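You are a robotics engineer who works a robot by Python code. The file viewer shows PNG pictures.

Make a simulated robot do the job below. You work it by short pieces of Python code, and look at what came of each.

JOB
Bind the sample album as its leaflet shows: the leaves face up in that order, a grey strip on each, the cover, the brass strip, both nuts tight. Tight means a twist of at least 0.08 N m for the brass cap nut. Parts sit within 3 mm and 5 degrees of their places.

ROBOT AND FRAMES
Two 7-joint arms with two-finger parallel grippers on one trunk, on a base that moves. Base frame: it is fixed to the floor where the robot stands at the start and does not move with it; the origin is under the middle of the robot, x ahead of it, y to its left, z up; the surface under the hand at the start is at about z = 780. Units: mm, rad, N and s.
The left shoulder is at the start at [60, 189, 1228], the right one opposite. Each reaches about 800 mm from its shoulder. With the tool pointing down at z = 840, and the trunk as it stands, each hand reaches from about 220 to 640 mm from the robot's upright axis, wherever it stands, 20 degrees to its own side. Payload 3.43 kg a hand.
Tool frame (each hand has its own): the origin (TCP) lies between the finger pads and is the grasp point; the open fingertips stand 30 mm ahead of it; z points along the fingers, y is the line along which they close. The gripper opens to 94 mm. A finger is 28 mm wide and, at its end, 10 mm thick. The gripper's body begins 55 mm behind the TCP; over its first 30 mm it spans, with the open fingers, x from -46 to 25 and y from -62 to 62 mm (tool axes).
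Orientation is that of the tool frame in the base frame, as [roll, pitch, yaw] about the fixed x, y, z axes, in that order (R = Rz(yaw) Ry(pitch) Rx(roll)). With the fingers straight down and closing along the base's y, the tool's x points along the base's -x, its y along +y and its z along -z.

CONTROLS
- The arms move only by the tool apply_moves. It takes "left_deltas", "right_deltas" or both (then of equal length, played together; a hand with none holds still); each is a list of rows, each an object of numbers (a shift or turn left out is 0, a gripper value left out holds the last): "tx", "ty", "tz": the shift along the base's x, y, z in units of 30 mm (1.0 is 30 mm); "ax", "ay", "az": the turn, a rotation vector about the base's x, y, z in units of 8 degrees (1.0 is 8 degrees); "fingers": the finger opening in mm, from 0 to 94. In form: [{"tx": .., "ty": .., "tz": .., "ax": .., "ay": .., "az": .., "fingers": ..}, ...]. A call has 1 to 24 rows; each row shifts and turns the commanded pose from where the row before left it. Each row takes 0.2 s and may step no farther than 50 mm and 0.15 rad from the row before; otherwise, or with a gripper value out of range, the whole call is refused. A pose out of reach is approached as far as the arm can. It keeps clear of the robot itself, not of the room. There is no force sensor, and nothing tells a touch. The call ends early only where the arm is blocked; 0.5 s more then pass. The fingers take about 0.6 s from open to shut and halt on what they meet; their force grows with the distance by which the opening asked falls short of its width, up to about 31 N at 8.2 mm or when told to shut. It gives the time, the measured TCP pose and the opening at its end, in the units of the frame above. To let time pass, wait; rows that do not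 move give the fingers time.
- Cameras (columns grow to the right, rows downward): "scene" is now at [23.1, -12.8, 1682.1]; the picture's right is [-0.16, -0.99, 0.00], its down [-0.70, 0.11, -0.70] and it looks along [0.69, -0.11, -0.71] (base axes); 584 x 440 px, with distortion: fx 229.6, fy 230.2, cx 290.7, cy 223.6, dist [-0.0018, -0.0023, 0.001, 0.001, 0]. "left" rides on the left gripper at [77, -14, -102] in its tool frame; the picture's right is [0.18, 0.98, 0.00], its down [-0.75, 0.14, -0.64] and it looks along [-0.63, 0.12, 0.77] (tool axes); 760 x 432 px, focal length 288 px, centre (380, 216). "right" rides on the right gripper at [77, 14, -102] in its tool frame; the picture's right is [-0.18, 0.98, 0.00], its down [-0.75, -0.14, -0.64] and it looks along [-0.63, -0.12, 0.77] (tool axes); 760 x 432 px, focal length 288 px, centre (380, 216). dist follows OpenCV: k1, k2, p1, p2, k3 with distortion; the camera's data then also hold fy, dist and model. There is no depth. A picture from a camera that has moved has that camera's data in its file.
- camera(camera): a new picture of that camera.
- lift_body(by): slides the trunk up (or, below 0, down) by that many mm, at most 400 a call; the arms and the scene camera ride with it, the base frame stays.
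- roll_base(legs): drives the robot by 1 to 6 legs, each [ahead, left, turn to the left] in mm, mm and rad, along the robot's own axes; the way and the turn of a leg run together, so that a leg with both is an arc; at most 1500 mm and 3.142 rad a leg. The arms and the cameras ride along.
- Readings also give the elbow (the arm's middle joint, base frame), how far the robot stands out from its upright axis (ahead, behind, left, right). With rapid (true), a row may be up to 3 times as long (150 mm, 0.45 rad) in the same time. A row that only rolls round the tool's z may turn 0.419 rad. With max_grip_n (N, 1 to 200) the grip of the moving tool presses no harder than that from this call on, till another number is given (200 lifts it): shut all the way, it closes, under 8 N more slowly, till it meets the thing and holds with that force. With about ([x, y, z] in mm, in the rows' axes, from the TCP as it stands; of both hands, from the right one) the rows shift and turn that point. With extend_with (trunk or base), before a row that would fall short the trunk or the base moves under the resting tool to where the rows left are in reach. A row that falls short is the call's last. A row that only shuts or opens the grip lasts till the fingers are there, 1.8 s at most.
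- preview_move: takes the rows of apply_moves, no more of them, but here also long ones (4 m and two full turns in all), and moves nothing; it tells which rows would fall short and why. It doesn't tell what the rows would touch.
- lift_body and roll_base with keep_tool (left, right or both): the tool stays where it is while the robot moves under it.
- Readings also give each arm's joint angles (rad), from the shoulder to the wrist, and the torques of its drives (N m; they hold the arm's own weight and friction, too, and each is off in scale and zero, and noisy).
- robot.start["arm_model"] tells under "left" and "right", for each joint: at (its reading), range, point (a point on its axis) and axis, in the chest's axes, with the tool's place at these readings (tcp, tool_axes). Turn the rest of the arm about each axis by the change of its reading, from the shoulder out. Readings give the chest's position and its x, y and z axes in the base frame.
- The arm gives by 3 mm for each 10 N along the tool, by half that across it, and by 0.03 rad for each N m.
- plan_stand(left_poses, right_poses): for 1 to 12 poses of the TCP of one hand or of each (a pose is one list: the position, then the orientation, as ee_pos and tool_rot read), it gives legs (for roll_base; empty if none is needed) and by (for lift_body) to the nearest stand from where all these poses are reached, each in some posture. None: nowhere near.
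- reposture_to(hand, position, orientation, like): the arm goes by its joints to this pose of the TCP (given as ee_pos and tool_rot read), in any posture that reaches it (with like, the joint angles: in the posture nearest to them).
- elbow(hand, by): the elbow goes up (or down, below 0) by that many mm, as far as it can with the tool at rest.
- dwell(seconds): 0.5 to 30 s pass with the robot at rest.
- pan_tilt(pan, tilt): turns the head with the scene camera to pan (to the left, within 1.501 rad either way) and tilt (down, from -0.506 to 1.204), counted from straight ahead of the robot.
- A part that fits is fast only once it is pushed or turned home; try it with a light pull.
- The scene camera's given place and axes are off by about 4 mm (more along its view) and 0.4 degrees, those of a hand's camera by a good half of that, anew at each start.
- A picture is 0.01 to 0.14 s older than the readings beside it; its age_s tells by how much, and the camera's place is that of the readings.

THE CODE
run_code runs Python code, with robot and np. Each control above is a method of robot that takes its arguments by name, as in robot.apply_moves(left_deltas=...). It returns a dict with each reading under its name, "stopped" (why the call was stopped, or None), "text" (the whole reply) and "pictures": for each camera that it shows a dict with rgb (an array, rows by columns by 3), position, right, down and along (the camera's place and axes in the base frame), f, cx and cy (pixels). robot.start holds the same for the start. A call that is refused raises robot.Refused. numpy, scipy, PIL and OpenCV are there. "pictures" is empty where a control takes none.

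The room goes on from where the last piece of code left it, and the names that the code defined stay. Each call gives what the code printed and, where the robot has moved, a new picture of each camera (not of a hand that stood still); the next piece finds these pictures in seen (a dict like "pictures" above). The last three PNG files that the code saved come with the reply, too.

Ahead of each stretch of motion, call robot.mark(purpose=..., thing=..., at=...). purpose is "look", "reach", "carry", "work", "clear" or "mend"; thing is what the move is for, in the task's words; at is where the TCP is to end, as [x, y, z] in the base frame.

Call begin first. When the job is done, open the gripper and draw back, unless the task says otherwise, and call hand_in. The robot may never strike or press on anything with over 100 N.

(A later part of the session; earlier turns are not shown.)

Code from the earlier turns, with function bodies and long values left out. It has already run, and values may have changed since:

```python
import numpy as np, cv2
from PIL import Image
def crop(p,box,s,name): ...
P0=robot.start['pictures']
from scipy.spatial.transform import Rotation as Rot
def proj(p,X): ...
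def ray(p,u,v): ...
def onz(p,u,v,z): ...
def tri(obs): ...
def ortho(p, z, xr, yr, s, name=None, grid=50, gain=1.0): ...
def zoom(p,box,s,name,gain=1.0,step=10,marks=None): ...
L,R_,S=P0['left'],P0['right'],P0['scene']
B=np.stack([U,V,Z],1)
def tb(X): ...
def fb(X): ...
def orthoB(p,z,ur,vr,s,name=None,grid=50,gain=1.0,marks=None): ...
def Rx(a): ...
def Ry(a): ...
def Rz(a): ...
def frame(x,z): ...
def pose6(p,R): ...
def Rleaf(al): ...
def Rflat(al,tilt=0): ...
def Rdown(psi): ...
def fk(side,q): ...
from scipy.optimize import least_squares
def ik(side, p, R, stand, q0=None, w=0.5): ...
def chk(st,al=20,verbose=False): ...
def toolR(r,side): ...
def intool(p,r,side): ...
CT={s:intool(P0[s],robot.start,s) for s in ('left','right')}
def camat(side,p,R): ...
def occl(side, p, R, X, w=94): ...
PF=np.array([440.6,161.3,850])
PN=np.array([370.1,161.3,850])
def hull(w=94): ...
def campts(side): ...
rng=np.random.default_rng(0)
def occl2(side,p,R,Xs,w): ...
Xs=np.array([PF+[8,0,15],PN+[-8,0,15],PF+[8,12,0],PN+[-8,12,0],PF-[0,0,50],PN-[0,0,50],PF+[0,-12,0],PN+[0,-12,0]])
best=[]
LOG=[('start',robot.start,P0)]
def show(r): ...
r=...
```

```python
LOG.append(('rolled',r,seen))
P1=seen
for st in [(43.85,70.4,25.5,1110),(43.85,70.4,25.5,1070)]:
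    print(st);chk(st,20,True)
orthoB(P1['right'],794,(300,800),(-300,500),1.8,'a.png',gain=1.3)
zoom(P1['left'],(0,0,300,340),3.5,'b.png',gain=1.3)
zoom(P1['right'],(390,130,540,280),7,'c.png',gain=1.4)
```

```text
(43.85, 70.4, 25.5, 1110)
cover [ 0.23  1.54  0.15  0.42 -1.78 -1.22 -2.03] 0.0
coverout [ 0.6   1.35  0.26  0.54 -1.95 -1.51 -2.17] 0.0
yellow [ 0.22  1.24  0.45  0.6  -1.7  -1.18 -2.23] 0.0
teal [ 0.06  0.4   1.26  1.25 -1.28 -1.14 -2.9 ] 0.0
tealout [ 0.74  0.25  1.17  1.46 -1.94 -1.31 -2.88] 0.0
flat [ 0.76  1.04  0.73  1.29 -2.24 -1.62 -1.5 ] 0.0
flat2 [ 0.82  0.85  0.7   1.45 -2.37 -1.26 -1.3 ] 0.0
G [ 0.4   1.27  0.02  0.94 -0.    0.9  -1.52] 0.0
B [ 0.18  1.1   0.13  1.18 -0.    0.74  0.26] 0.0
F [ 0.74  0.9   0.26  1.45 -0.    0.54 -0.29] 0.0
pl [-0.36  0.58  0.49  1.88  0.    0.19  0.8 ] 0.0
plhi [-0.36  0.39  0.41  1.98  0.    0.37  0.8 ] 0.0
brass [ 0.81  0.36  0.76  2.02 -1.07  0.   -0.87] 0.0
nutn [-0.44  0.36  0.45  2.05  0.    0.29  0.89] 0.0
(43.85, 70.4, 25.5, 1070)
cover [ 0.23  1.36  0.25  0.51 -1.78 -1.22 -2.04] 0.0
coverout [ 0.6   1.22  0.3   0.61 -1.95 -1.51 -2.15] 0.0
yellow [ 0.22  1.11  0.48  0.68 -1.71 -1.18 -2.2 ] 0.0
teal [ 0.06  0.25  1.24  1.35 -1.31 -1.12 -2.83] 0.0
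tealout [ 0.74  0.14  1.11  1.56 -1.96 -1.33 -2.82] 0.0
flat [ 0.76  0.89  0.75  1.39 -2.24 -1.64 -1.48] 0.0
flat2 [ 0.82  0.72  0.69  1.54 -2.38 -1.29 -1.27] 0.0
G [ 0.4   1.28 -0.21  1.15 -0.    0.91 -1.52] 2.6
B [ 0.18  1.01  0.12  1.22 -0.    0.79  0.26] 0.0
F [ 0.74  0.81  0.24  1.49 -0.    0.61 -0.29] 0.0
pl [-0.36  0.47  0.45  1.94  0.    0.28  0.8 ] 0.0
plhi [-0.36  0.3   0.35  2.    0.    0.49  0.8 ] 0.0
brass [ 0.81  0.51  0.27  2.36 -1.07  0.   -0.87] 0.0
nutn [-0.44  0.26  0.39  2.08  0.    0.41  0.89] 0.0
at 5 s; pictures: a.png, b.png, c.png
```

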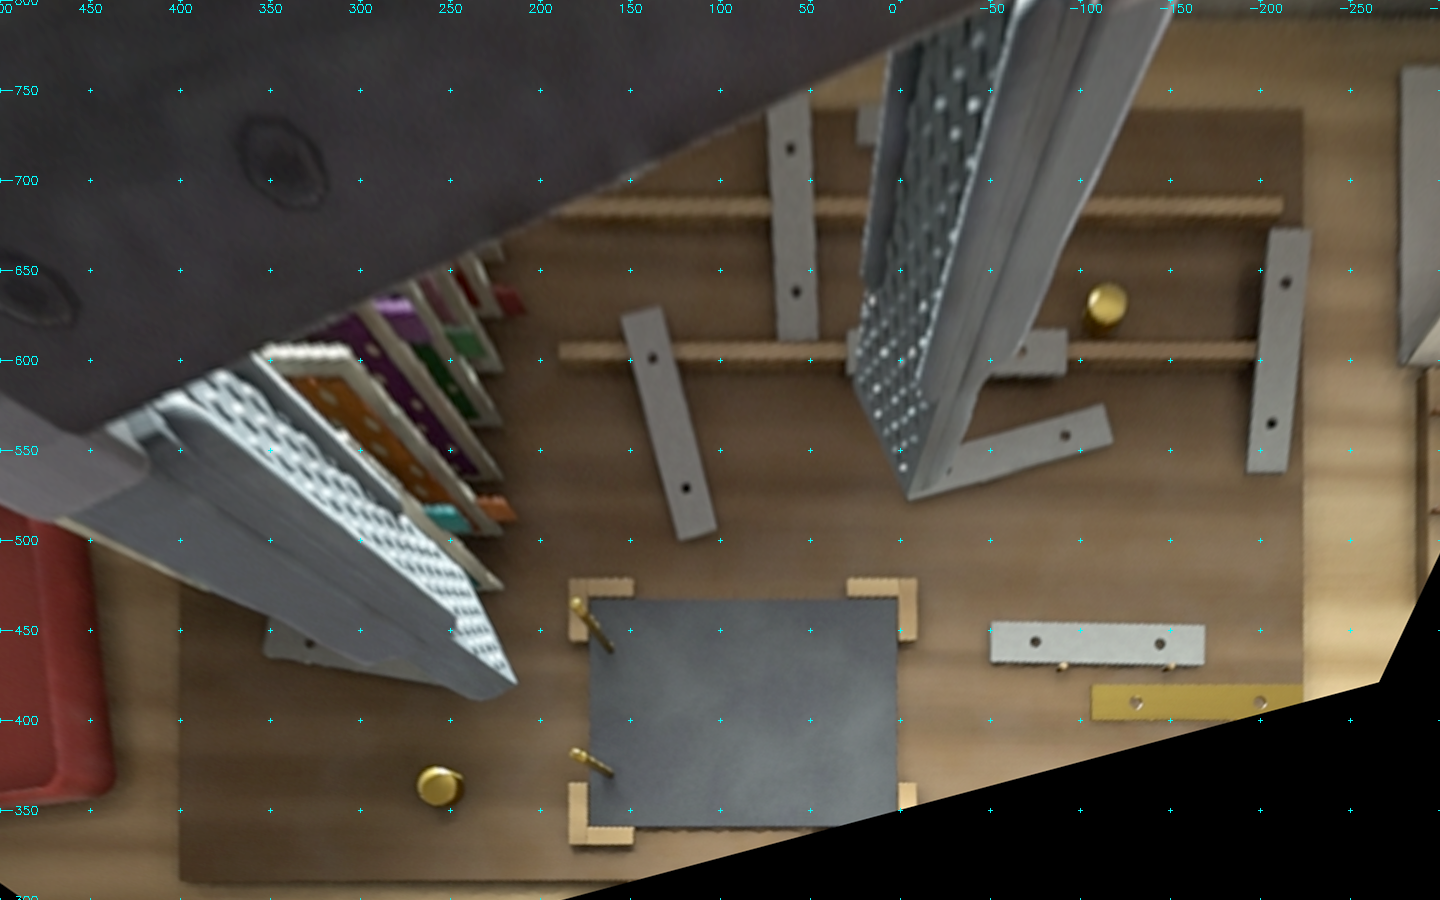

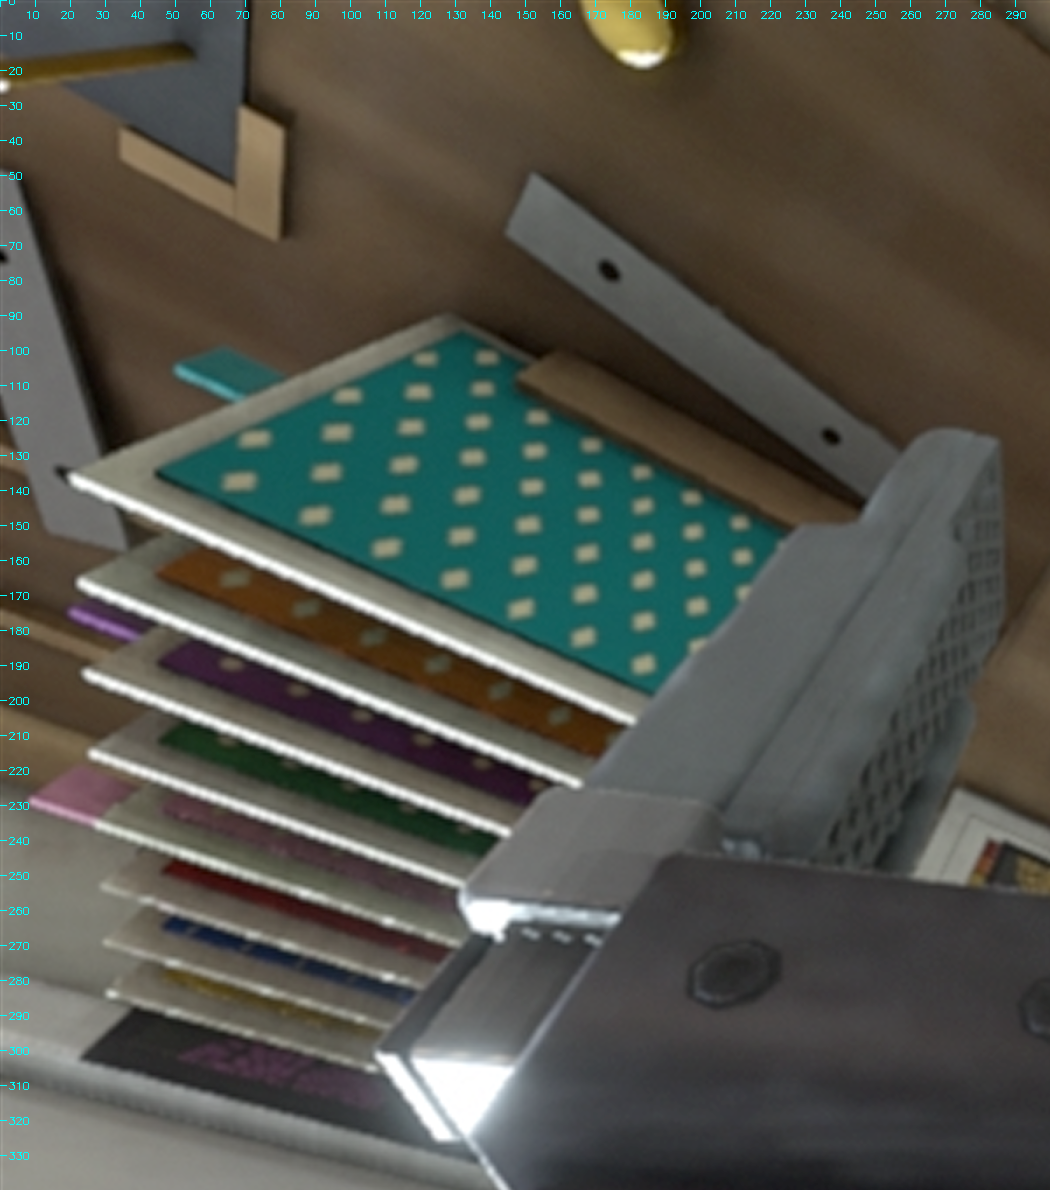

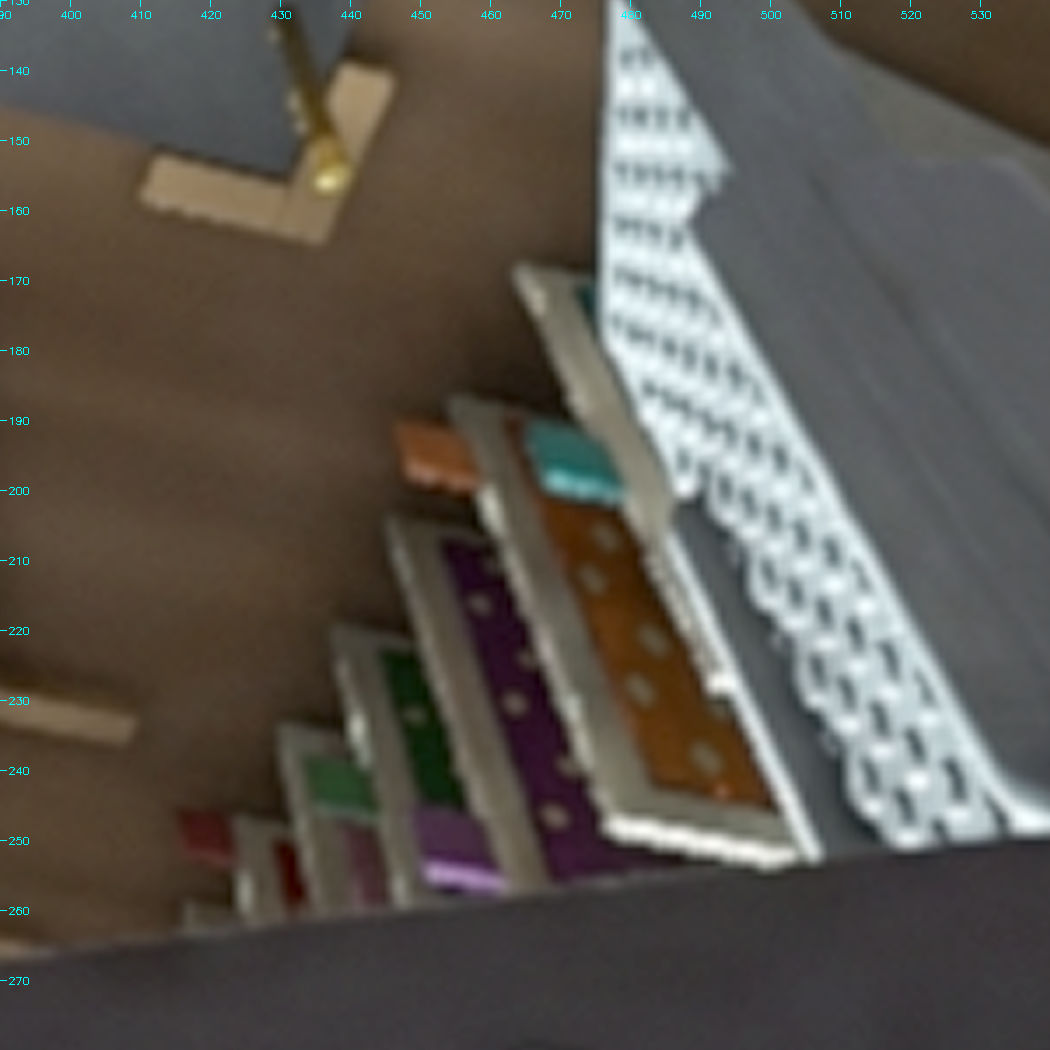

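```python
L1,R1,S1=P1['left'],P1['right'],P1['scene']
for n,o in [('teal TR',[(L,120.5,215),(L1,19.8,136.3)]),('orange TR',[(L,116,235),(L1,22,166),(R1,477,248)]),('purple TR',[(L,112.5,253),(L1,23.8,192.3)]),('green',[(L,109.5,269),(L1,25.5,214.8)]),('yellow',[(L,100,319),(L1,30.3,284)]),('cover',[(L,91.5,334),(L1,23,302.5)]),('teal BR',[(L,188,153.5),(L1,128,89.8),(R1,463.5,168)]),('pink tab',[(L,92.5,278.5),(L1,8.5,229)]),('purple tab',[(L,108,237),(L1,19.5,174.5),(R1,451,255)]),('teal tab',[(L,135.5,180.5),(L1,50,105.5),(R1,467.5,199.5)])]:
    X,e=tri(o); print(n,tb(X),e)
for n,uv in [('teal',(19.8,136.3)),('orange',(22,166)),('purple',(23.8,192.3)),('green',(25.5,214.8)),('pink',(27,235)),('red',(28.6,253)),('blue',(29.5,269.3)),('yellow',(30.3,284))]:
    print(n,tb(onz(L1,*uv,912)))
for uv in [(463.5,168),(454,187),(445.5,204.5),(437.5,219.8),(430,233.8),(423,246.8),(416.5,259)]: print(tb(onz(R1,*uv,792)))
```

```text
teal TR [474.53 223.89 910.66] [array([-0.28,  0.26]), array([ 0.45, -0.27])]
orange TR [505.28 223.26 909.76] [array([ 0.15, -0.65]), array([ 0.6 , -1.25]), array([0.18, 1.55])]
purple TR [537.48 223.28 910.14] [array([-0.29,  0.29]), array([ 0.45, -0.31])]
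green [567.35 223.64 910.65] [array([-0.28,  0.29]), array([ 0.43, -0.33])]
yellow [691.56 223.62 910.57] [array([-0.74,  0.79]), array([ 1.01, -0.86])]
cover [726.2  220.61 917.05] [array([-0.77,  0.85]), array([ 1.04, -0.93])]
teal BR [477.2  223.1  789.67] [array([-0.46, -0.28]), array([ 0.8, -1. ]), array([0.05, 1.08])]
pink tab [599.62 209.49 909.8 ] [array([-0.61,  0.58]), array([ 0.88, -0.63])]
purple tab [535.93 209.89 895.38] [array([-0.45, -0.37]), array([ 1.17, -0.96]), array([0.18, 1.12])]
teal tab [476.2  209.38 864.61] [array([-0.38, -0.01]), array([ 0.79, -0.93]), array([0.04, 0.76])]
teal [473.38 224.72 912.  ]
orange [503.99 224.65 912.  ]
purple [535.29 224.48 912.  ]
green [565.76 224.42 912.  ]
pink [596.72 224.35 912.  ]
red [627.57 224.49 912.  ]
blue [659.14 224.17 912.  ]
yellow [690.8  223.83 912.  ]
[474.56 221.21 792.  ]
[505.43 221.65 792.  ]
[536.67 222.44 792.  ]
[566.83 222.37 792.  ]
[596.97 222.03 792.  ]
[627.38 221.63 792.  ]
[658.27 221.33 792.  ]
at 5 s; pictures: none, as the robot has not moved
```

```python
for side in ('right','left'):
    for rr,PP in ((robot.start,P0),(r,P1)):
        T=intool(PP[side],rr,side); print(side,{k:np.round(T[k],4).tolist() for k in ('position','right','along')})
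STAND=[43.85,70.4,25.5,1098]
def fkw(side,q,st=None):
    st=st or STAND;Rc=Rz(st[2]);c=np.array([st[0],st[1],st[3]])
    P,Q,pts,ax=fk(side,q);return Rc@P+c,Rc@Q,pts@Rc.T+c
for p,a in [([375,305,935],(-8,20,18)),([375,305,935],(-10,12,14)),([385,300,935],(-12,8,8))]:
    R=Rx(a[0])@Ry(a[1])@Rdown(a[2]);q,e=ik('left',p,R,STAND,None,0.1);c=camat('left',p,R)
    H=np.r_[hull(40),campts('left')]@R.T+p
    print(q,round(e,1),proj(c,Xs).round().tolist(),occl2('left',np.array(p),R,Xs,40),c['position'],H[:,1].min(),H[H[:,2]<975][:,0].max())
qs=np.array(r['right_joint angles'])
q0,e=ik('right',[392,86,1022],Rdown(25.5),STAND,qs,0.1);print(q0,e)
q1,e=ik('right',[628,162,910],Rleaf(20),STAND,np.array([0.3,0.9,0.7,0.9,-1.6,-1.2,-2.4]),0.1);print(q1,e)
for t in np.linspace(0,1,11):
    P,Q,pts=fkw('right',q0+t*(q1-q0));H=np.r_[hull(94),campts('right')]@Q.T+P
    print(round(t,1),P,Q[:,2],H.min(0),H.max(0))
```

```text
right {'position': [76.2123, 15.0147, -100.6871], 'right': [-0.183, 0.9831, 0.0004], 'along': [-0.633, -0.1181, 0.765]}
right {'position': [78.3109, 14.7133, -100.3789], 'right': [-0.183, 0.9831, 0.0006], 'along': [-0.633, -0.1183, 0.765]}
left {'position': [75.8823, -13.3812, -100.9516], 'right': [0.1861, 0.9825, -0.001], 'along': [-0.6319, 0.1204, 0.7656]}
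left {'position': [76.0864, -12.6831, -101.9521], 'right': [0.1847, 0.9828, 0.0003], 'along': [-0.6321, 0.1185, 0.7658]}
[-0.29  0.79 -0.22  1.95  0.1   0.91  0.07] 18.1 [[125.0, 177.0], [158.0, 42.0], [160.0, 180.0], [194.0, 58.0], [188.0, 154.0], [212.0, 73.0], [127.0, 154.0], [151.0, 51.0]] [False False False False False False False False] [ 345.6   285.62 1057.02] 253.06635623217605 450.8922986494424
[-0.26  0.52  0.27  1.69  0.17  0.91 -0.07] 0.0 [[158.0, 170.0], [172.0, 39.0], [189.0, 171.0], [208.0, 51.0], [214.0, 142.0], [230.0, 61.0], [159.0, 148.0], [169.0, 47.0]] [False False False False False False False False] [ 327.14  293.82 1052.1 ] 256.2256638813683 417.0784523852784
[-0.26  0.48  0.31  1.68  0.24  0.86 -0.24] 0.0 [[192.0, 167.0], [191.0, 38.0], [220.0, 166.0], [226.0, 47.0], [242.0, 137.0], [249.0, 54.0], [191.0, 146.0], [190.0, 47.0]] [False False False False False False False False] [ 326.48  299.61 1047.71] 255.1408664814839 430.18351227441747
[-0.2  -0.04  0.25  2.2   0.    0.73  0.2 ] 3.2985407418721295e-05
[ 0.35  0.77  0.77  1.   -1.7  -1.23 -2.5 ] 1.7536164046411542e-05
0.0 [ 392.   86. 1022.] [ 0. -0. -1.] [287.42  18.37 992.  ] [ 460.64  162.67 1272.  ]
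0.1 [ 466.75   97.17 1013.53] [ 0.2   0.03 -0.98] [348.22  18.07 974.84] [ 531.18  172.27 1268.77]
0.2 [ 534.89  110.35 1008.95] [ 0.38  0.1  -0.92] [395.82   6.11 960.31] [ 600.08  172.28 1259.29]
0.3 [ 593.27  125.54 1005.92] [ 0.51  0.19 -0.84] [421.64   5.39 949.12] [ 658.28  163.39 1242.64]
0.4 [ 639.41  141.94 1002.1 ] [ 0.59  0.3  -0.75] [451.68   3.9  941.5 ] [ 702.26  185.71 1224.06]
0.5 [671.7  158.02 995.59] [ 0.61  0.44 -0.66] [479.47   2.31 931.71] [ 721.4   213.36 1198.58]
0.6 [689.35 171.74 985.17] [ 0.58  0.58 -0.58] [502.39 -13.06 922.02] [ 720.26  235.26 1170.9 ]
0.7 [692.49 180.87 970.48] [ 0.49  0.71 -0.51] [526.28 -32.34 912.9 ] [ 741.03  243.3  1142.27]
0.8 [682.05 183.29 952.08] [ 0.36  0.82 -0.45] [543.82 -49.69 903.86] [ 742.45  241.5  1108.61]
0.9 [659.77 177.32 931.29] [ 0.19  0.9  -0.4 ] [563.35 -70.05 894.85] [ 722.96  225.52 1076.67]
1.0 [628. 162. 910.] [-0.    0.94 -0.34] [565.   -90.71 885.59] [ 691.    194.98 1045.28]
at 5 s; pictures: none, as the robot has not moved
```

```python
from scipy.spatial.transform import Slerp
def meas(r,s): return tb(r[s+'_ee_pos']),B.T@toolR(r,s)
CMD={}
def resync(r,sides=('left','right')):
    for s in sides:
        p,R=meas(r,s);CMD[s]=[p,R,CMD[s][2] if s in CMD else 94.]
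def plan(side,wps,win=1.5,start=None):
    """wps: (p,R,w,speed mm/row[,rot rad/row]); returns sampled poses, one per row, corners blended"""
    p0,R0,w0=start or CMD[side];T=[0];Ps=[np.array(p0,float)];Rs=[R0];Ws=[w0]
    for wp in wps:
        p=Ps[-1] if wp[0] is None else np.array(wp[0],float);R=Rs[-1] if wp[1] is None else wp[1];w=Ws[-1] if wp[2] is None else wp[2]
        v=wp[3];om=wp[4] if len(wp)>4 else 0.14
        dt=max(np.linalg.norm(p-Ps[-1])/v,Rot.from_matrix(R@Rs[-1].T).magnitude()/om,0.3)
        T.append(T[-1]+dt);Ps.append(p);Rs.append(R);Ws.append(w)
    T=np.array(T);n=int(np.ceil(T[-1]+win-1e-6));T=T*(n-win)/T[-1]
    sl=Slerp(T,Rot.from_matrix(Rs));Ps=np.array(Ps);out=[]
    for k in range(1,n+1):
        ts=np.clip(k-np.linspace(0,win,9),0,T[-1])
        p=np.array([np.interp(ts,T,Ps[:,i]).mean() for i in range(3)])
        out.append((p,sl(ts).mean().as_matrix(),float(np.interp(ts,T,Ws).mean())))
    return out
def torows(side,seq):
    p,R,w=CMD[side];rows=[]
    for p2,R2,w2 in seq:
        d=fb(p2-p)/30;a=fb(Rot.from_matrix(R2@R.T).as_rotvec())/np.radians(8)
        rows.append(dict(tx=float(d[0]),ty=float(d[1]),tz=float(d[2]),ax=float(a[0]),ay=float(a[1]),az=float(a[2]),fingers=float(np.clip(round(w2,2),0,94))))
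        p,R=p2,R2
    return rows
LAST={'r':r};PIC={}
def note(r,tag=''):
    LAST['r']=r
    if r['pictures']:
        LOG.append((tag,r,r['pictures']));PIC.update(r['pictures'])
def go(left=None,right=None,tag='',quiet=False,**kw):
    seqs={s:list(q) for s,q in (('left',left),('right',right)) if q}
    n=max(len(q) for q in seqs.values())
    for q in seqs.values(): q+= [q[-1]]*(n-len(q))
    for i in range(0,n,24):
        args={s+'_deltas':torows(s,q[i:i+24]) for s,q in seqs.items()}
        r=robot.apply_moves(**args,**kw);note(r,tag)
        for s,q in seqs.items(): CMD[s]=list(q[i:i+24][-1])
        if r['stopped']:
            print('STOPPED',r['text']);resync(r);raise RuntimeError('stopped')
    if not quiet:
        for s in seqs:
            p,R=meas(r,s);print(tag,s,'rows',n,'at',p,'err',p-CMD[s][0],'rot err deg',np.degrees(Rot.from_matrix(R@CMD[s][1].T).as_rotvec()),'w',r[s+'_gripper_width'],'q',r[s+'_joint angles'],'chest z',r['chest position'][2],'t',r['time_s'])
    return r
def prev(left=None,right=None):
    seqs={s:list(q) for s,q in (('left',left),('right',right)) if q}
    n=max(len(q) for q in seqs.values())
    for q in seqs.values(): q+= [q[-1]]*(n-len(q))
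    if n>24:
        idx=np.unique(np.linspace(0,n-1,24).round().astype(int));seqs={s:[q[i] for i in idx] for s,q in seqs.items()}
    t=robot.preview_move(**{s+'_deltas':torows(s,q) for s,q in seqs.items()})['text'];print(n,'rows:',t);return t
def mark(purpose,thing,p): robot.mark(purpose=purpose,thing=thing,at=[round(float(x),1) for x in fb(p)])
print([ (P1[k]['position']-P0[k]['position']) for k in P0])
robot.mark(purpose='reach',thing='red leaf (lower the trunk to reach the rack)',at=[390.8,-91.1,1021.8])
r=robot.lift_body(by=-130,keep_tool='both');note(r);show(r);resync(r)
WATCH=(np.array([380,302,935.]),Rx(-12)@Ry(8)@Rdown(10))
sl=plan('left',[(WATCH[0],WATCH[1],40,20,0.06)])
sr=plan('right',[([450,60,1005],Rdown(95),40,40),([520,50,985],Rdown(160),18,40)])
prev(sl,sr)
```

```text
[array([68.2, 44.2,  0. ]), array([66.5, 44.1,  0.2]), array([68.1, 44.8,  0.7])]
left pos [ 308.37  428.94 1010.6 ] z [-0.0, -0.002, -1.0] x [-0.903, -0.429, 0.001] w 94.0 q [0.063, 0.105, 0.365, 1.894, 0.0, 0.778, -0.063]
right pos [ 391.87   86.42 1023.6 ] z [-0.004, -0.001, -1.0] x [-0.903, -0.43, 0.004] w 93.9 q [-0.202, -0.075, 0.314, 2.162, 0.0, 0.74, 0.202]
t 7.4 stopped None chest [  43.97   69.72 1100.  ] [71.9, 42.5, -0.003]
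19 rows: every row is in reach
at 7 s; pictures: scene
```

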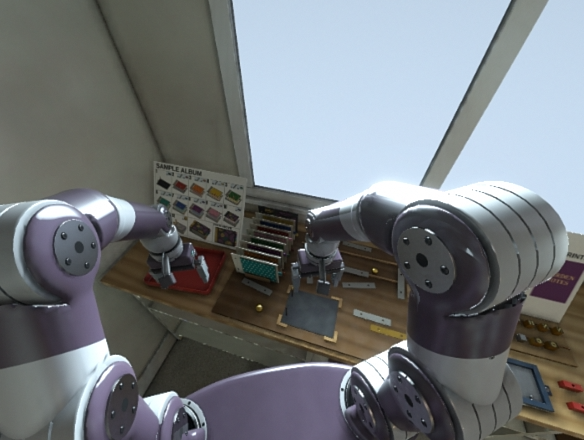

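```python
S2=seen['scene'];LOG.append(('lowered',r,{'scene':S2}))
zoom(S2,(148,155,258,250),10,'a.png',gain=1.4,step=0)
mark('reach','red leaf',[520,50,985])
r=go(sl,sr,'watch')
zoom(PIC['left'],(60,0,330,260),4,'b.png',gain=1.3)
orthoB(PIC['right'],793,(300,800),(-300,500),1.8,'c.png',gain=1.3)
```

```text
watch left rows 19 at [378.82 301.23 935.9 ] err [-1.18 -0.77  0.9 ] rot err deg [0.13 0.02 0.18] w 39.6 q [-0.248, 0.428, 0.393, 1.663, 0.234, 0.852, -0.206] chest z 1099.5 t 12.3
watch right rows 19 at [518.82  50.92 982.  ] err [-1.18  0.92 -3.  ] rot err deg [ 0.14  0.13 -0.05] w 18.4 q [0.094, 0.257, 0.326, 1.833, 0.003, 0.726, -2.445] chest z 1099.5 t 12.3
Traceback (most recent call last):
  File "code18", line 6, in <module>
    zoom(PIC['left'],(60,0,330,260),4,'b.png',gain=1.3)
         ~~~^^^^^^^^
KeyError: 'left'
at 12 s; pictures: scene, right, left, a.png
```

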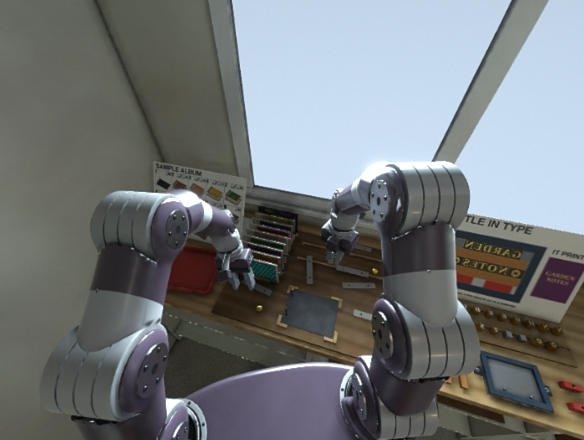

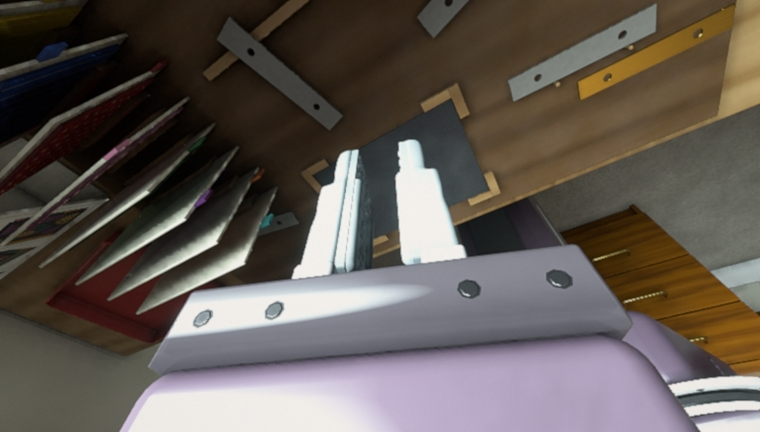

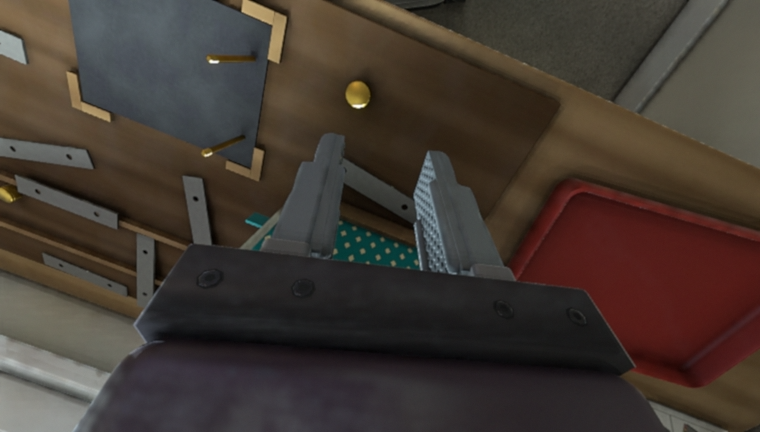

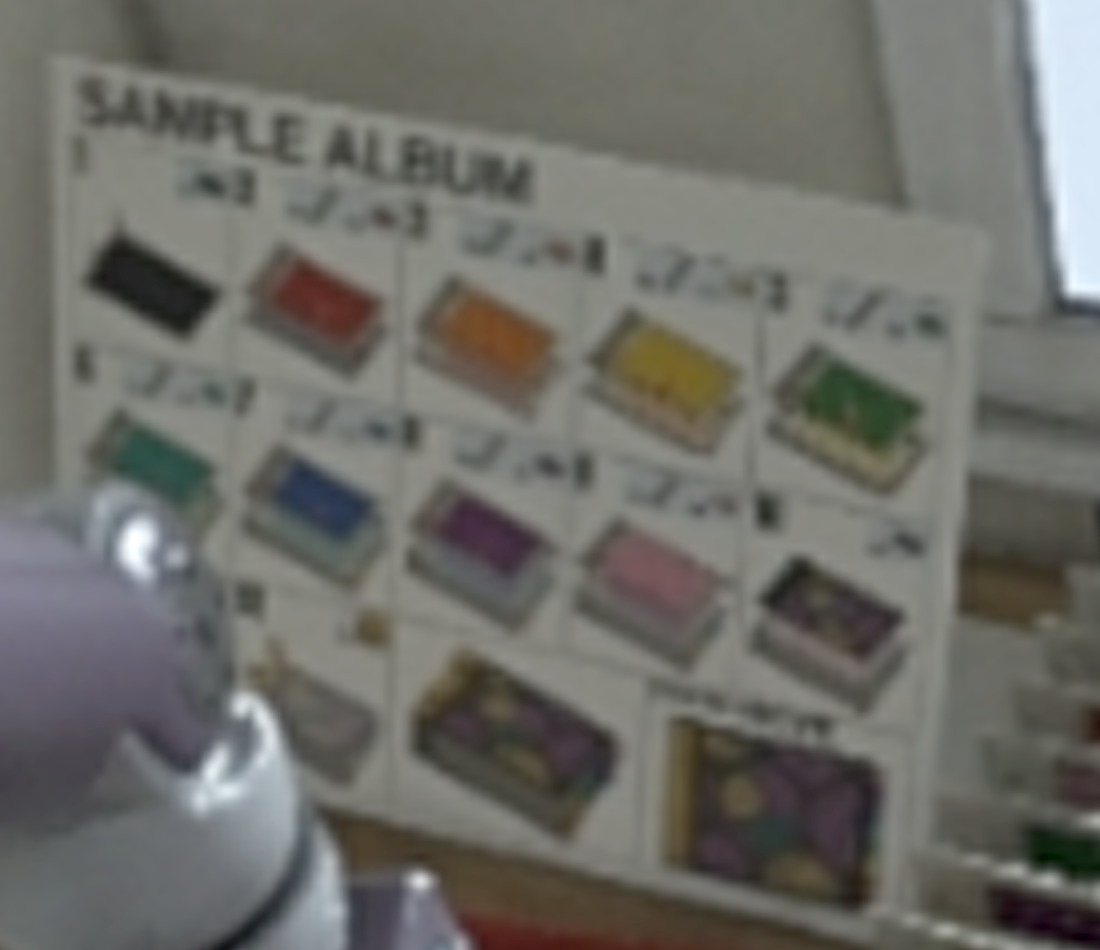

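```python
def snap(*cams,tag=''):
    out={}
    for c in cams:
        rr=robot.camera(camera=c);out[c]=rr['pictures'][c]
    PIC.update(out);LOG.append((tag,LAST['r'],out));return out
P2=seen;LOG.append(('watch',LAST['r'],P2));PIC.update(P2)
a=robot.camera(camera='left');print(a['text']);b=a['pictures']['left']
print(b['position']-P2['left']['position'],np.abs(b['rgb'].astype(float)-P2['left']['rgb']).mean())
zoom(P2['left'],(180,30,300,190),7,'a.png',gain=1.3)
orthoB(P2['right'],793,(300,800),(-300,500),1.8,'b.png',gain=1.3)
orthoB(P2['left'],793,(300,800),(-300,500),1.8,'c.png',gain=1.3)
```

```text
taken
[0. 0. 0.] 0.8288935591293047
at 12 s; pictures: a.png, b.png, c.png
```

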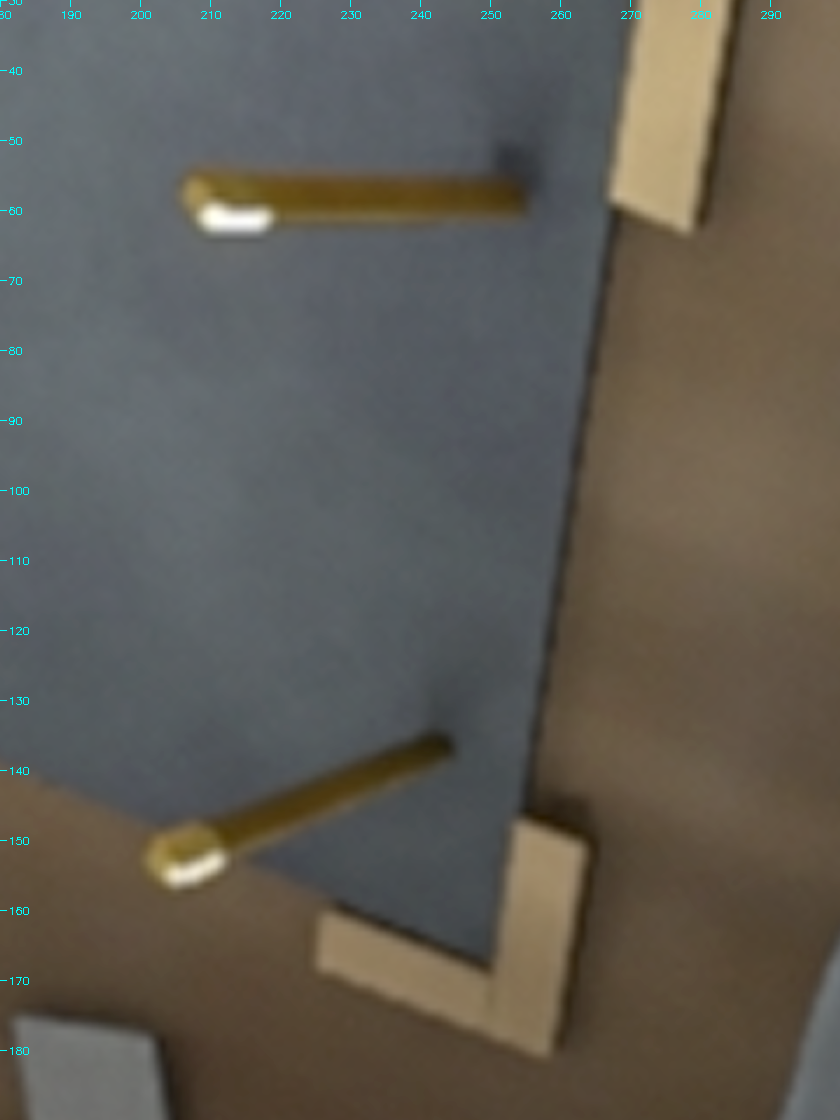

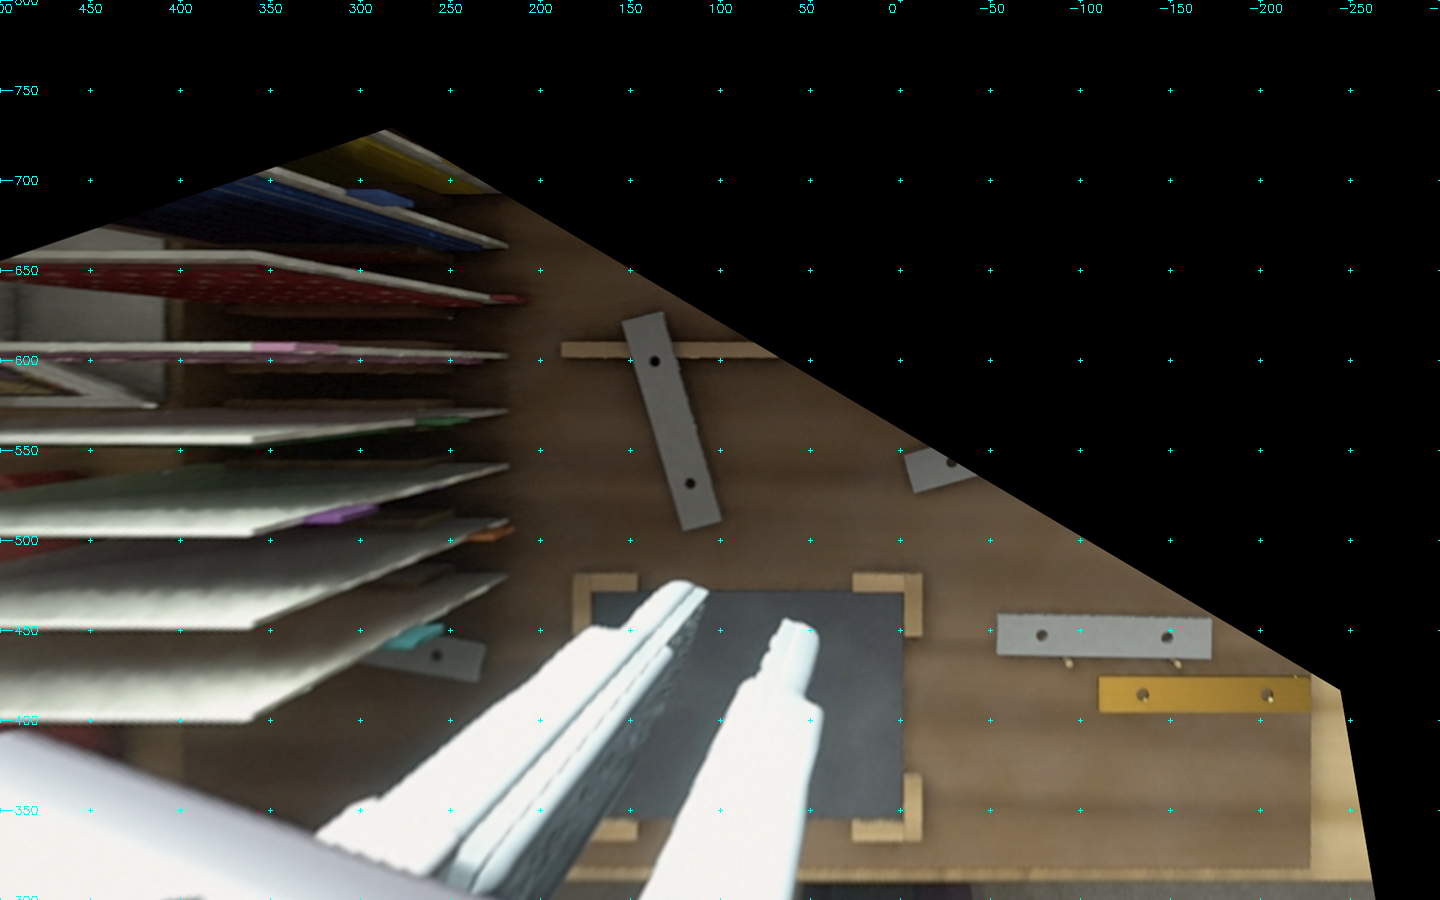

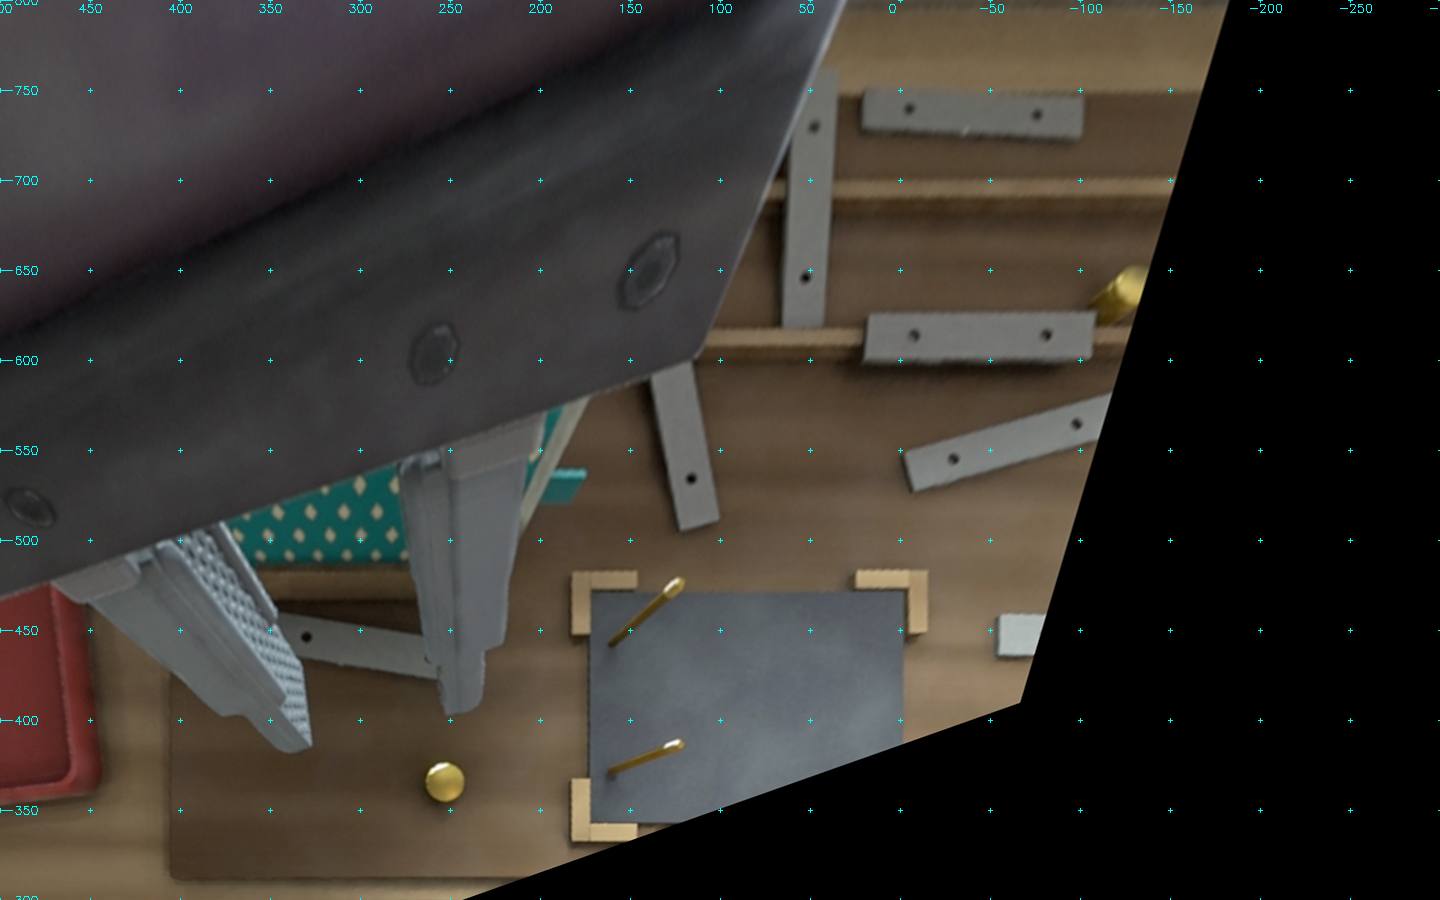

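```python
def gray(p): return p['rgb'].astype(float).mean(2)
def blob(p,uv,rad=6,it=3,sign=1):
    g=gray(p)*sign;u,v=uv
    for _ in range(it):
        x0,y0=int(round(u)),int(round(v));R=int(rad+2)
        if x0-R<0 or y0-R<0 or x0+R>=g.shape[1] or y0+R>=g.shape[0]: return None
        W=g[y0-R:y0+R+1,x0-R:x0+R+1];yy,xx=np.mgrid[y0-R:y0+R+1,x0-R:x0+R+1];d=np.hypot(xx-u,yy-v)
        bg=np.median(W[(d>rad-1)&(d<rad+1)]);lo=W[d<rad].min()
        w=np.clip((bg-W)/(bg-lo+1e-6)-0.15,0,0.45)*(d<rad)
        if w.sum()<1e-3: return None
        u,v=(w*xx).sum()/w.sum(),(w*yy).sum()/w.sum()
    return np.array([u,v,bg-lo,w.sum()/0.45])
VIEWS={'L0':('left',L),'R0':('right',R_),'L1':('left',L1),'R1':('right',R1),'L2':('left',P2['left']),'R2':('right',P2['right'])}
PT={'A1':[530,118,796],'A2':[598,137,801],'B1':[636,56,796],'B2':[705,58,803],'C1':[603,3,801],'C2':[603,-67,801],'D1':[541,-26,793],'D2':[560,-93,793],'E1':[446,-76,793],'E2':[445,-146,793],'F1':[566,-205,796],'F2':[636,-211,802],'G1':[733,-3,793],'G2':[731,-73,793],'H1':[436,259,793],'H2':[445,329,793]}
OBS=[]
for vn,(side,p) in VIEWS.items():
    ims=[]
    for n,X in PT.items():
        uv=proj(p,fb(X))
        if not np.all(np.isfinite(uv)) or not(8<uv[0]<752 and 8<uv[1]<424): continue
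        px=np.linalg.norm(proj(p,fb(X)+3.3*p['right'])-uv)
        b=blob(p,uv,rad=px+3.5)
        if b is not None and b[2]>25 and np.hypot(*(b[:2]-uv))<5 and b[3]<px*px*5:
            OBS.append((vn,n,b[0],b[1]))
tiles=[]
for vn,n,u,v in OBS:
    t=zoom(VIEWS[vn][1],(u-10,v-10,u+10,v+10),6,None,gain=1.3,step=0,marks=[[u,v]])[:119,:119].copy();cv2.putText(t,vn+' '+n,(2,12),0,0.45,(0,255,255));tiles.append(t)
def sheet(tiles,n,name):
    tiles=list(tiles)
    while len(tiles)%n: tiles.append(np.zeros_like(tiles[0]))
    Image.fromarray(np.vstack([np.hstack(tiles[i:i+n]) for i in range(0,len(tiles),n)])).save(name)
sheet(tiles,10,'a.png')
JP={'Jnr':[332,-9,794.5],'Jfr':[480,-9,794.5],'Jnl':[332,184,794.5],'Jfl':[480,184,794.5],'PFb':[441,161,794.5],'PNb':[371,161,794.5],'PFt':[441,161,850],'PNt':[371,161,850]}
tiles=[]
for vn,(side,p) in VIEWS.items():
    for n,X in JP.items():
        uv=proj(p,fb(X))
        if not np.all(np.isfinite(uv)) or not(3<uv[0]<757 and 3<uv[1]<429): continue
        u,v=np.round(uv);t=zoom(p,(u-12,v-12,u+12,v+12),8,None,gain=1.3,step=5).copy();cv2.putText(t,vn+' '+n,(60,185),0,0.45,(0,255,255));tiles.append(t)
sheet(tiles,8,'b.png')
```

```text
at 12 s; pictures: a.png, b.png
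```

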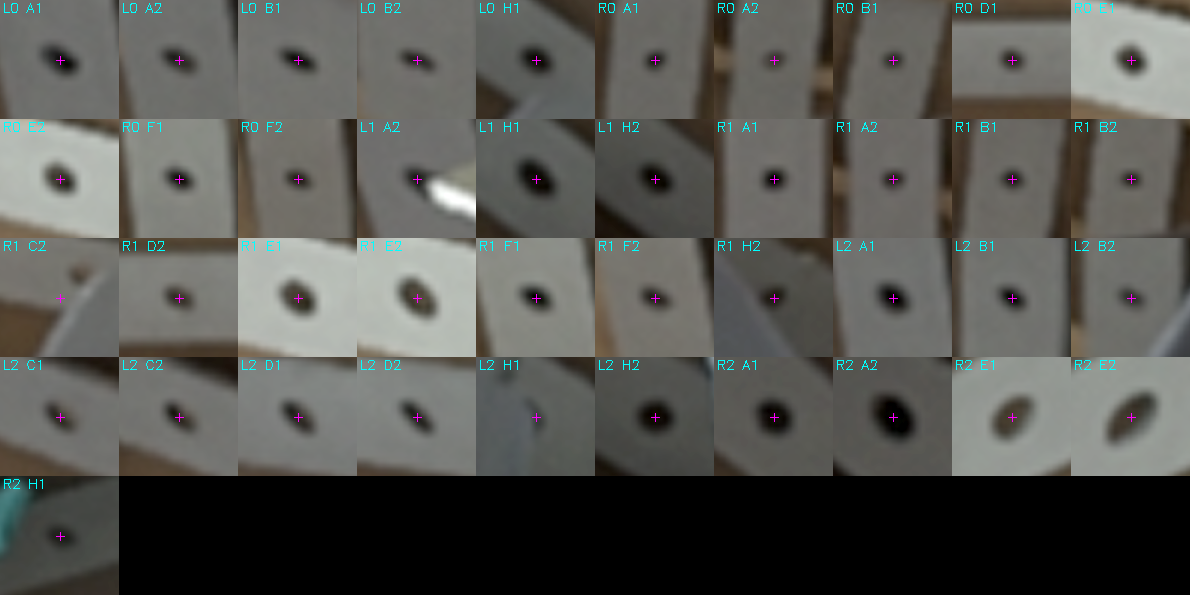

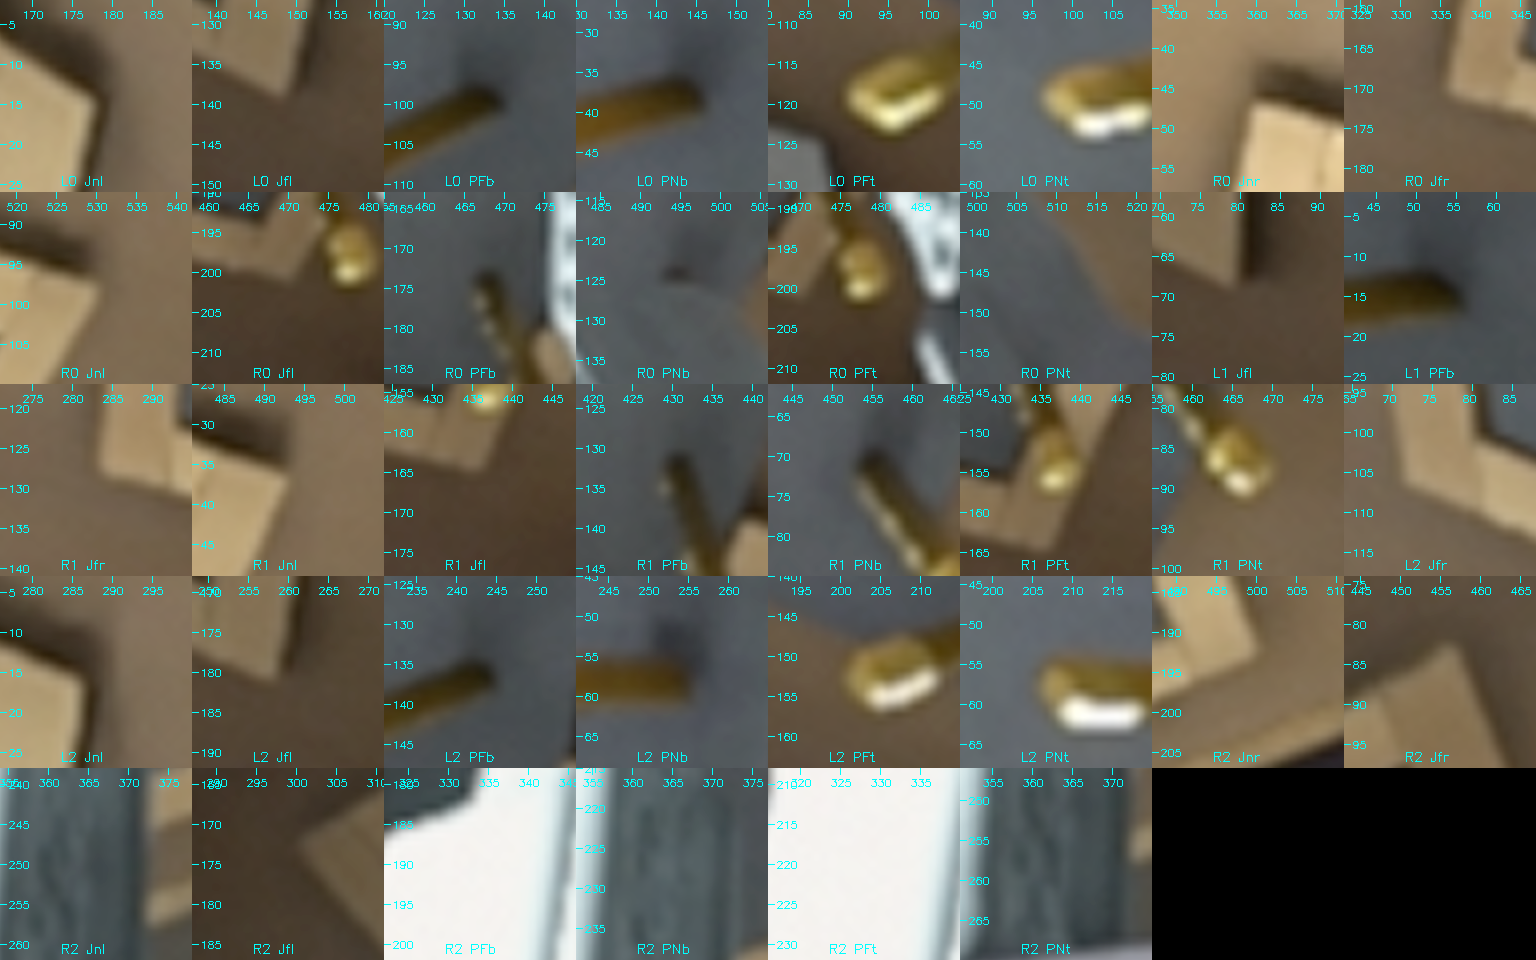

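```python
bad={('L1','A2'),('R1','C2'),('L2','H1'),('R1','H2')}
OBS=[o+(0.2,) for o in OBS if (o[0],o[1]) not in bad]
man={'L0':dict(Jnl=(178.3,14.3),Jfl=(149,139.3),PFb=(132,99.5),PNb=(142.7,37.8),PFt=(92.5,119.3),PNt=(99.3,49.3)),
'R0':dict(Jnr=(359.7,46.4),Jfr=(336,170.8),Jnl=(530.3,97),Jfl=(470.4,201),PFb=(467.4,174.7),PFt=(477.9,199.6),C1=(331.5,240)),
'L1':dict(Jfl=(79.7,69),PFb=(52,15)),
'R1':dict(Jfr=(283.3,128),Jnl=(492.8,36),Jfl=(436.2,164.8),PFb=(430,132.6),PNb=(454.5,71.6),PFt=(436.8,155.7),PNt=(466.5,88.6)),
'L2':dict(Jfr=(71.5,106),Jnl=(286.4,15.8),Jfl=(258.3,181.3),PFb=(242.3,137),PNb=(252.3,58.2),PFt=(203.2,152.8),PNt=(208.5,58)),
'R2':dict(Jnr=(500.2,193),Jfr=(456.7,82.3),Jfl=(300,172.5))}
for vn,d in man.items():
    for n,(u,v) in d.items(): OBS.append((vn,n,u,v,0.45))
PT.update(JP)
NOM={}
for s,sg in (('right',1),('left',-1)):
    T0=intool(P0[s],robot.start,s);T1=intool(P1[s],LOG[1][1],s)
    A=Rot.from_matrix([np.stack([T[k] for k in ('right','down','along')],1) for T in (T0,T1)]).mean().as_matrix()
    NOM[s]=(np.array([77,14*sg,-102.]),A)
def camR(p): return np.stack([p['right'],p['down'],p['along']],1)
def mkcam(pos,A,p=None):
    q=dict(f=288.3,cx=380.,cy=216.,position=np.array(pos),right=A[:,0],down=A[:,1],along=A[:,2])
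    if p is not None: q['rgb']=p['rgb']
    return q
def applym(p,m,e=np.zeros(6)):
    A=camR(p);return mkcam(p['position']+A@(m[:3])+e[:3],Rot.from_rotvec(e[3:]).as_matrix()@A@Rot.from_rotvec(m[3:]).as_matrix(),p)
def toolcam(s,m):
    c,A=NOM[s];return mkcam(c+A@m[:3],A@Rot.from_rotvec(m[3:]).as_matrix())
TIPS={'right':[((285.7,162),-47),((477.8,128.5),47)],'left':[((285,126.3),-47),((480.3,160),47)]}
def BA(verbose=True):
    vs=sorted({o[0] for o in OBS});ns=sorted({o[1] for o in OBS})
    def un(x): return {'left':x[:6],'right':x[6:12]},x[12:14],dict(zip(vs,x[14:14+6*len(vs)].reshape(-1,6))),dict(zip(ns,x[14+6*len(vs):].reshape(-1,3)))
    def f(x):
        m,tp,e,X=un(x);cams={v:applym(VIEWS[v][1],m[VIEWS[v][0]],e[v]) for v in vs};res=[]
        for vn,n,u,v,s in OBS: res+=list((proj(cams[vn],fb(X[n]))-[u,v])/s)
        for s in m:
            res+=list(m[s][:3]/2.)+list(m[s][3:]/0.004)
            for uv,y in TIPS[s]: res+=list((proj(toolcam(s,m[s]),[tp[0],y,tp[1]])-uv)/0.8)
        res+=[(tp[0]-13.5)/1,(tp[1]-29.5)/0.7]
        for v in vs: res+=list(e[v][:3]/0.6)+list(e[v][3:]/0.001)
        for n in ns: res+=list((X[n]-PT[n])/15)
        for a in 'ABCDEFGH':
            if a+'1' in X and a+'2' in X: res.append((np.linalg.norm(X[a+'1']-X[a+'2'])-70)/0.15)
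        res+=list((X['PFt']-X['PFb'])[:2]/0.1)+list((X['PNt']-X['PNb'])[:2]/0.1)+[(X['PFt'][2]-X['PNt'][2])/.1,(X['PFb'][2]-X['PNb'][2])/.1,(np.linalg.norm(X['PFt']-X['PNt'])-70)/.15]
        res+=[(X[a][2]-X['Jnl'][2])/.1 for a in ('Jnr','Jfr','Jfl')]+[(X[a][2]-X['E1'][2])/.2 for a in ('E2','D1','D2','H1','H2') if a in X]
        return np.array(res)
    x0=np.r_[np.zeros(12),13.5,29.5,np.zeros(6*len(vs)),np.array([PT[n] for n in ns]).ravel()]
    s=least_squares(f,x0,x_scale='jac',loss='soft_l1');m,tp,e,X=un(s.x)
    if verbose:
        rr=f(s.x)[:2*len(OBS)].reshape(-1,2);print('rms',np.sqrt((rr**2).mean()),[(o[0],o[1],x.round(1)) for o,x in zip(OBS,rr) if abs(x).max()>2.2]);print('tip',tp)
        for k in m: print(k,'cam in tool',toolcam(k,m[k])['position'],np.degrees(m[k][3:]))
        for v in vs: print(v,e[v][:3],np.degrees(e[v][3:]))
        for n in ns: print(n,X[n])
    return m,e,X
MNT,EV,XP=BA()
```

```text
rms 0.43989687030444236 []
tip [14.34 28.09]
left cam in tool [ 74.39 -14.97 -98.82] [0.06 0.1  0.3 ]
right cam in tool [  76.68   13.1  -100.05] [-0.03 -0.16  0.1 ]
L0 [-0.09 -0.31  0.47] [-0.02  0.   -0.02]
L1 [-0.24 -0.25  0.  ] [-0.01  0.01 -0.02]
L2 [-0.08  0.63 -0.6 ] [ 0.08 -0.    0.02]
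R0 [-0.19 -0.05  0.31] [-0.    0.   -0.03]
R1 [0.91 0.11 0.1 ] [ 0.   -0.03  0.  ]
R2 [ 0.03  0.05 -0.19] [-0.01 -0.01  0.02]
A1 [532.11 118.29 790.95]
A2 [599.73 135.46 796.45]
B1 [640.82  56.34 791.63]
B2 [710.27  59.43 799.73]
C1 [603.25   3.37 796.73]
C2 [602.75 -66.62 796.8 ]
D1 [543.55 -27.05 789.07]
D2 [562.31 -94.47 789.  ]
E1 [446.39 -77.28 789.04]
E2 [ 444.94 -147.24  789.03]
F1 [ 565.8  -207.26  792.91]
F2 [ 635.26 -208.02  801.53]
H1 [435.9  261.06 789.04]
H2 [447.66 330.06 789.04]
Jfl [481.64 183.66 790.68]
Jfr [481.32 -10.6  790.69]
Jnl [333.45 184.   790.67]
Jnr [332.97  -9.64 790.68]
PFb [443.13 160.77 789.58]
PFt [443.13 160.77 844.92]
PNb [373.02 161.04 789.57]
PNt [373.07 161.05 844.92]
at 12 s; pictures: none, as the robot has not moved
```

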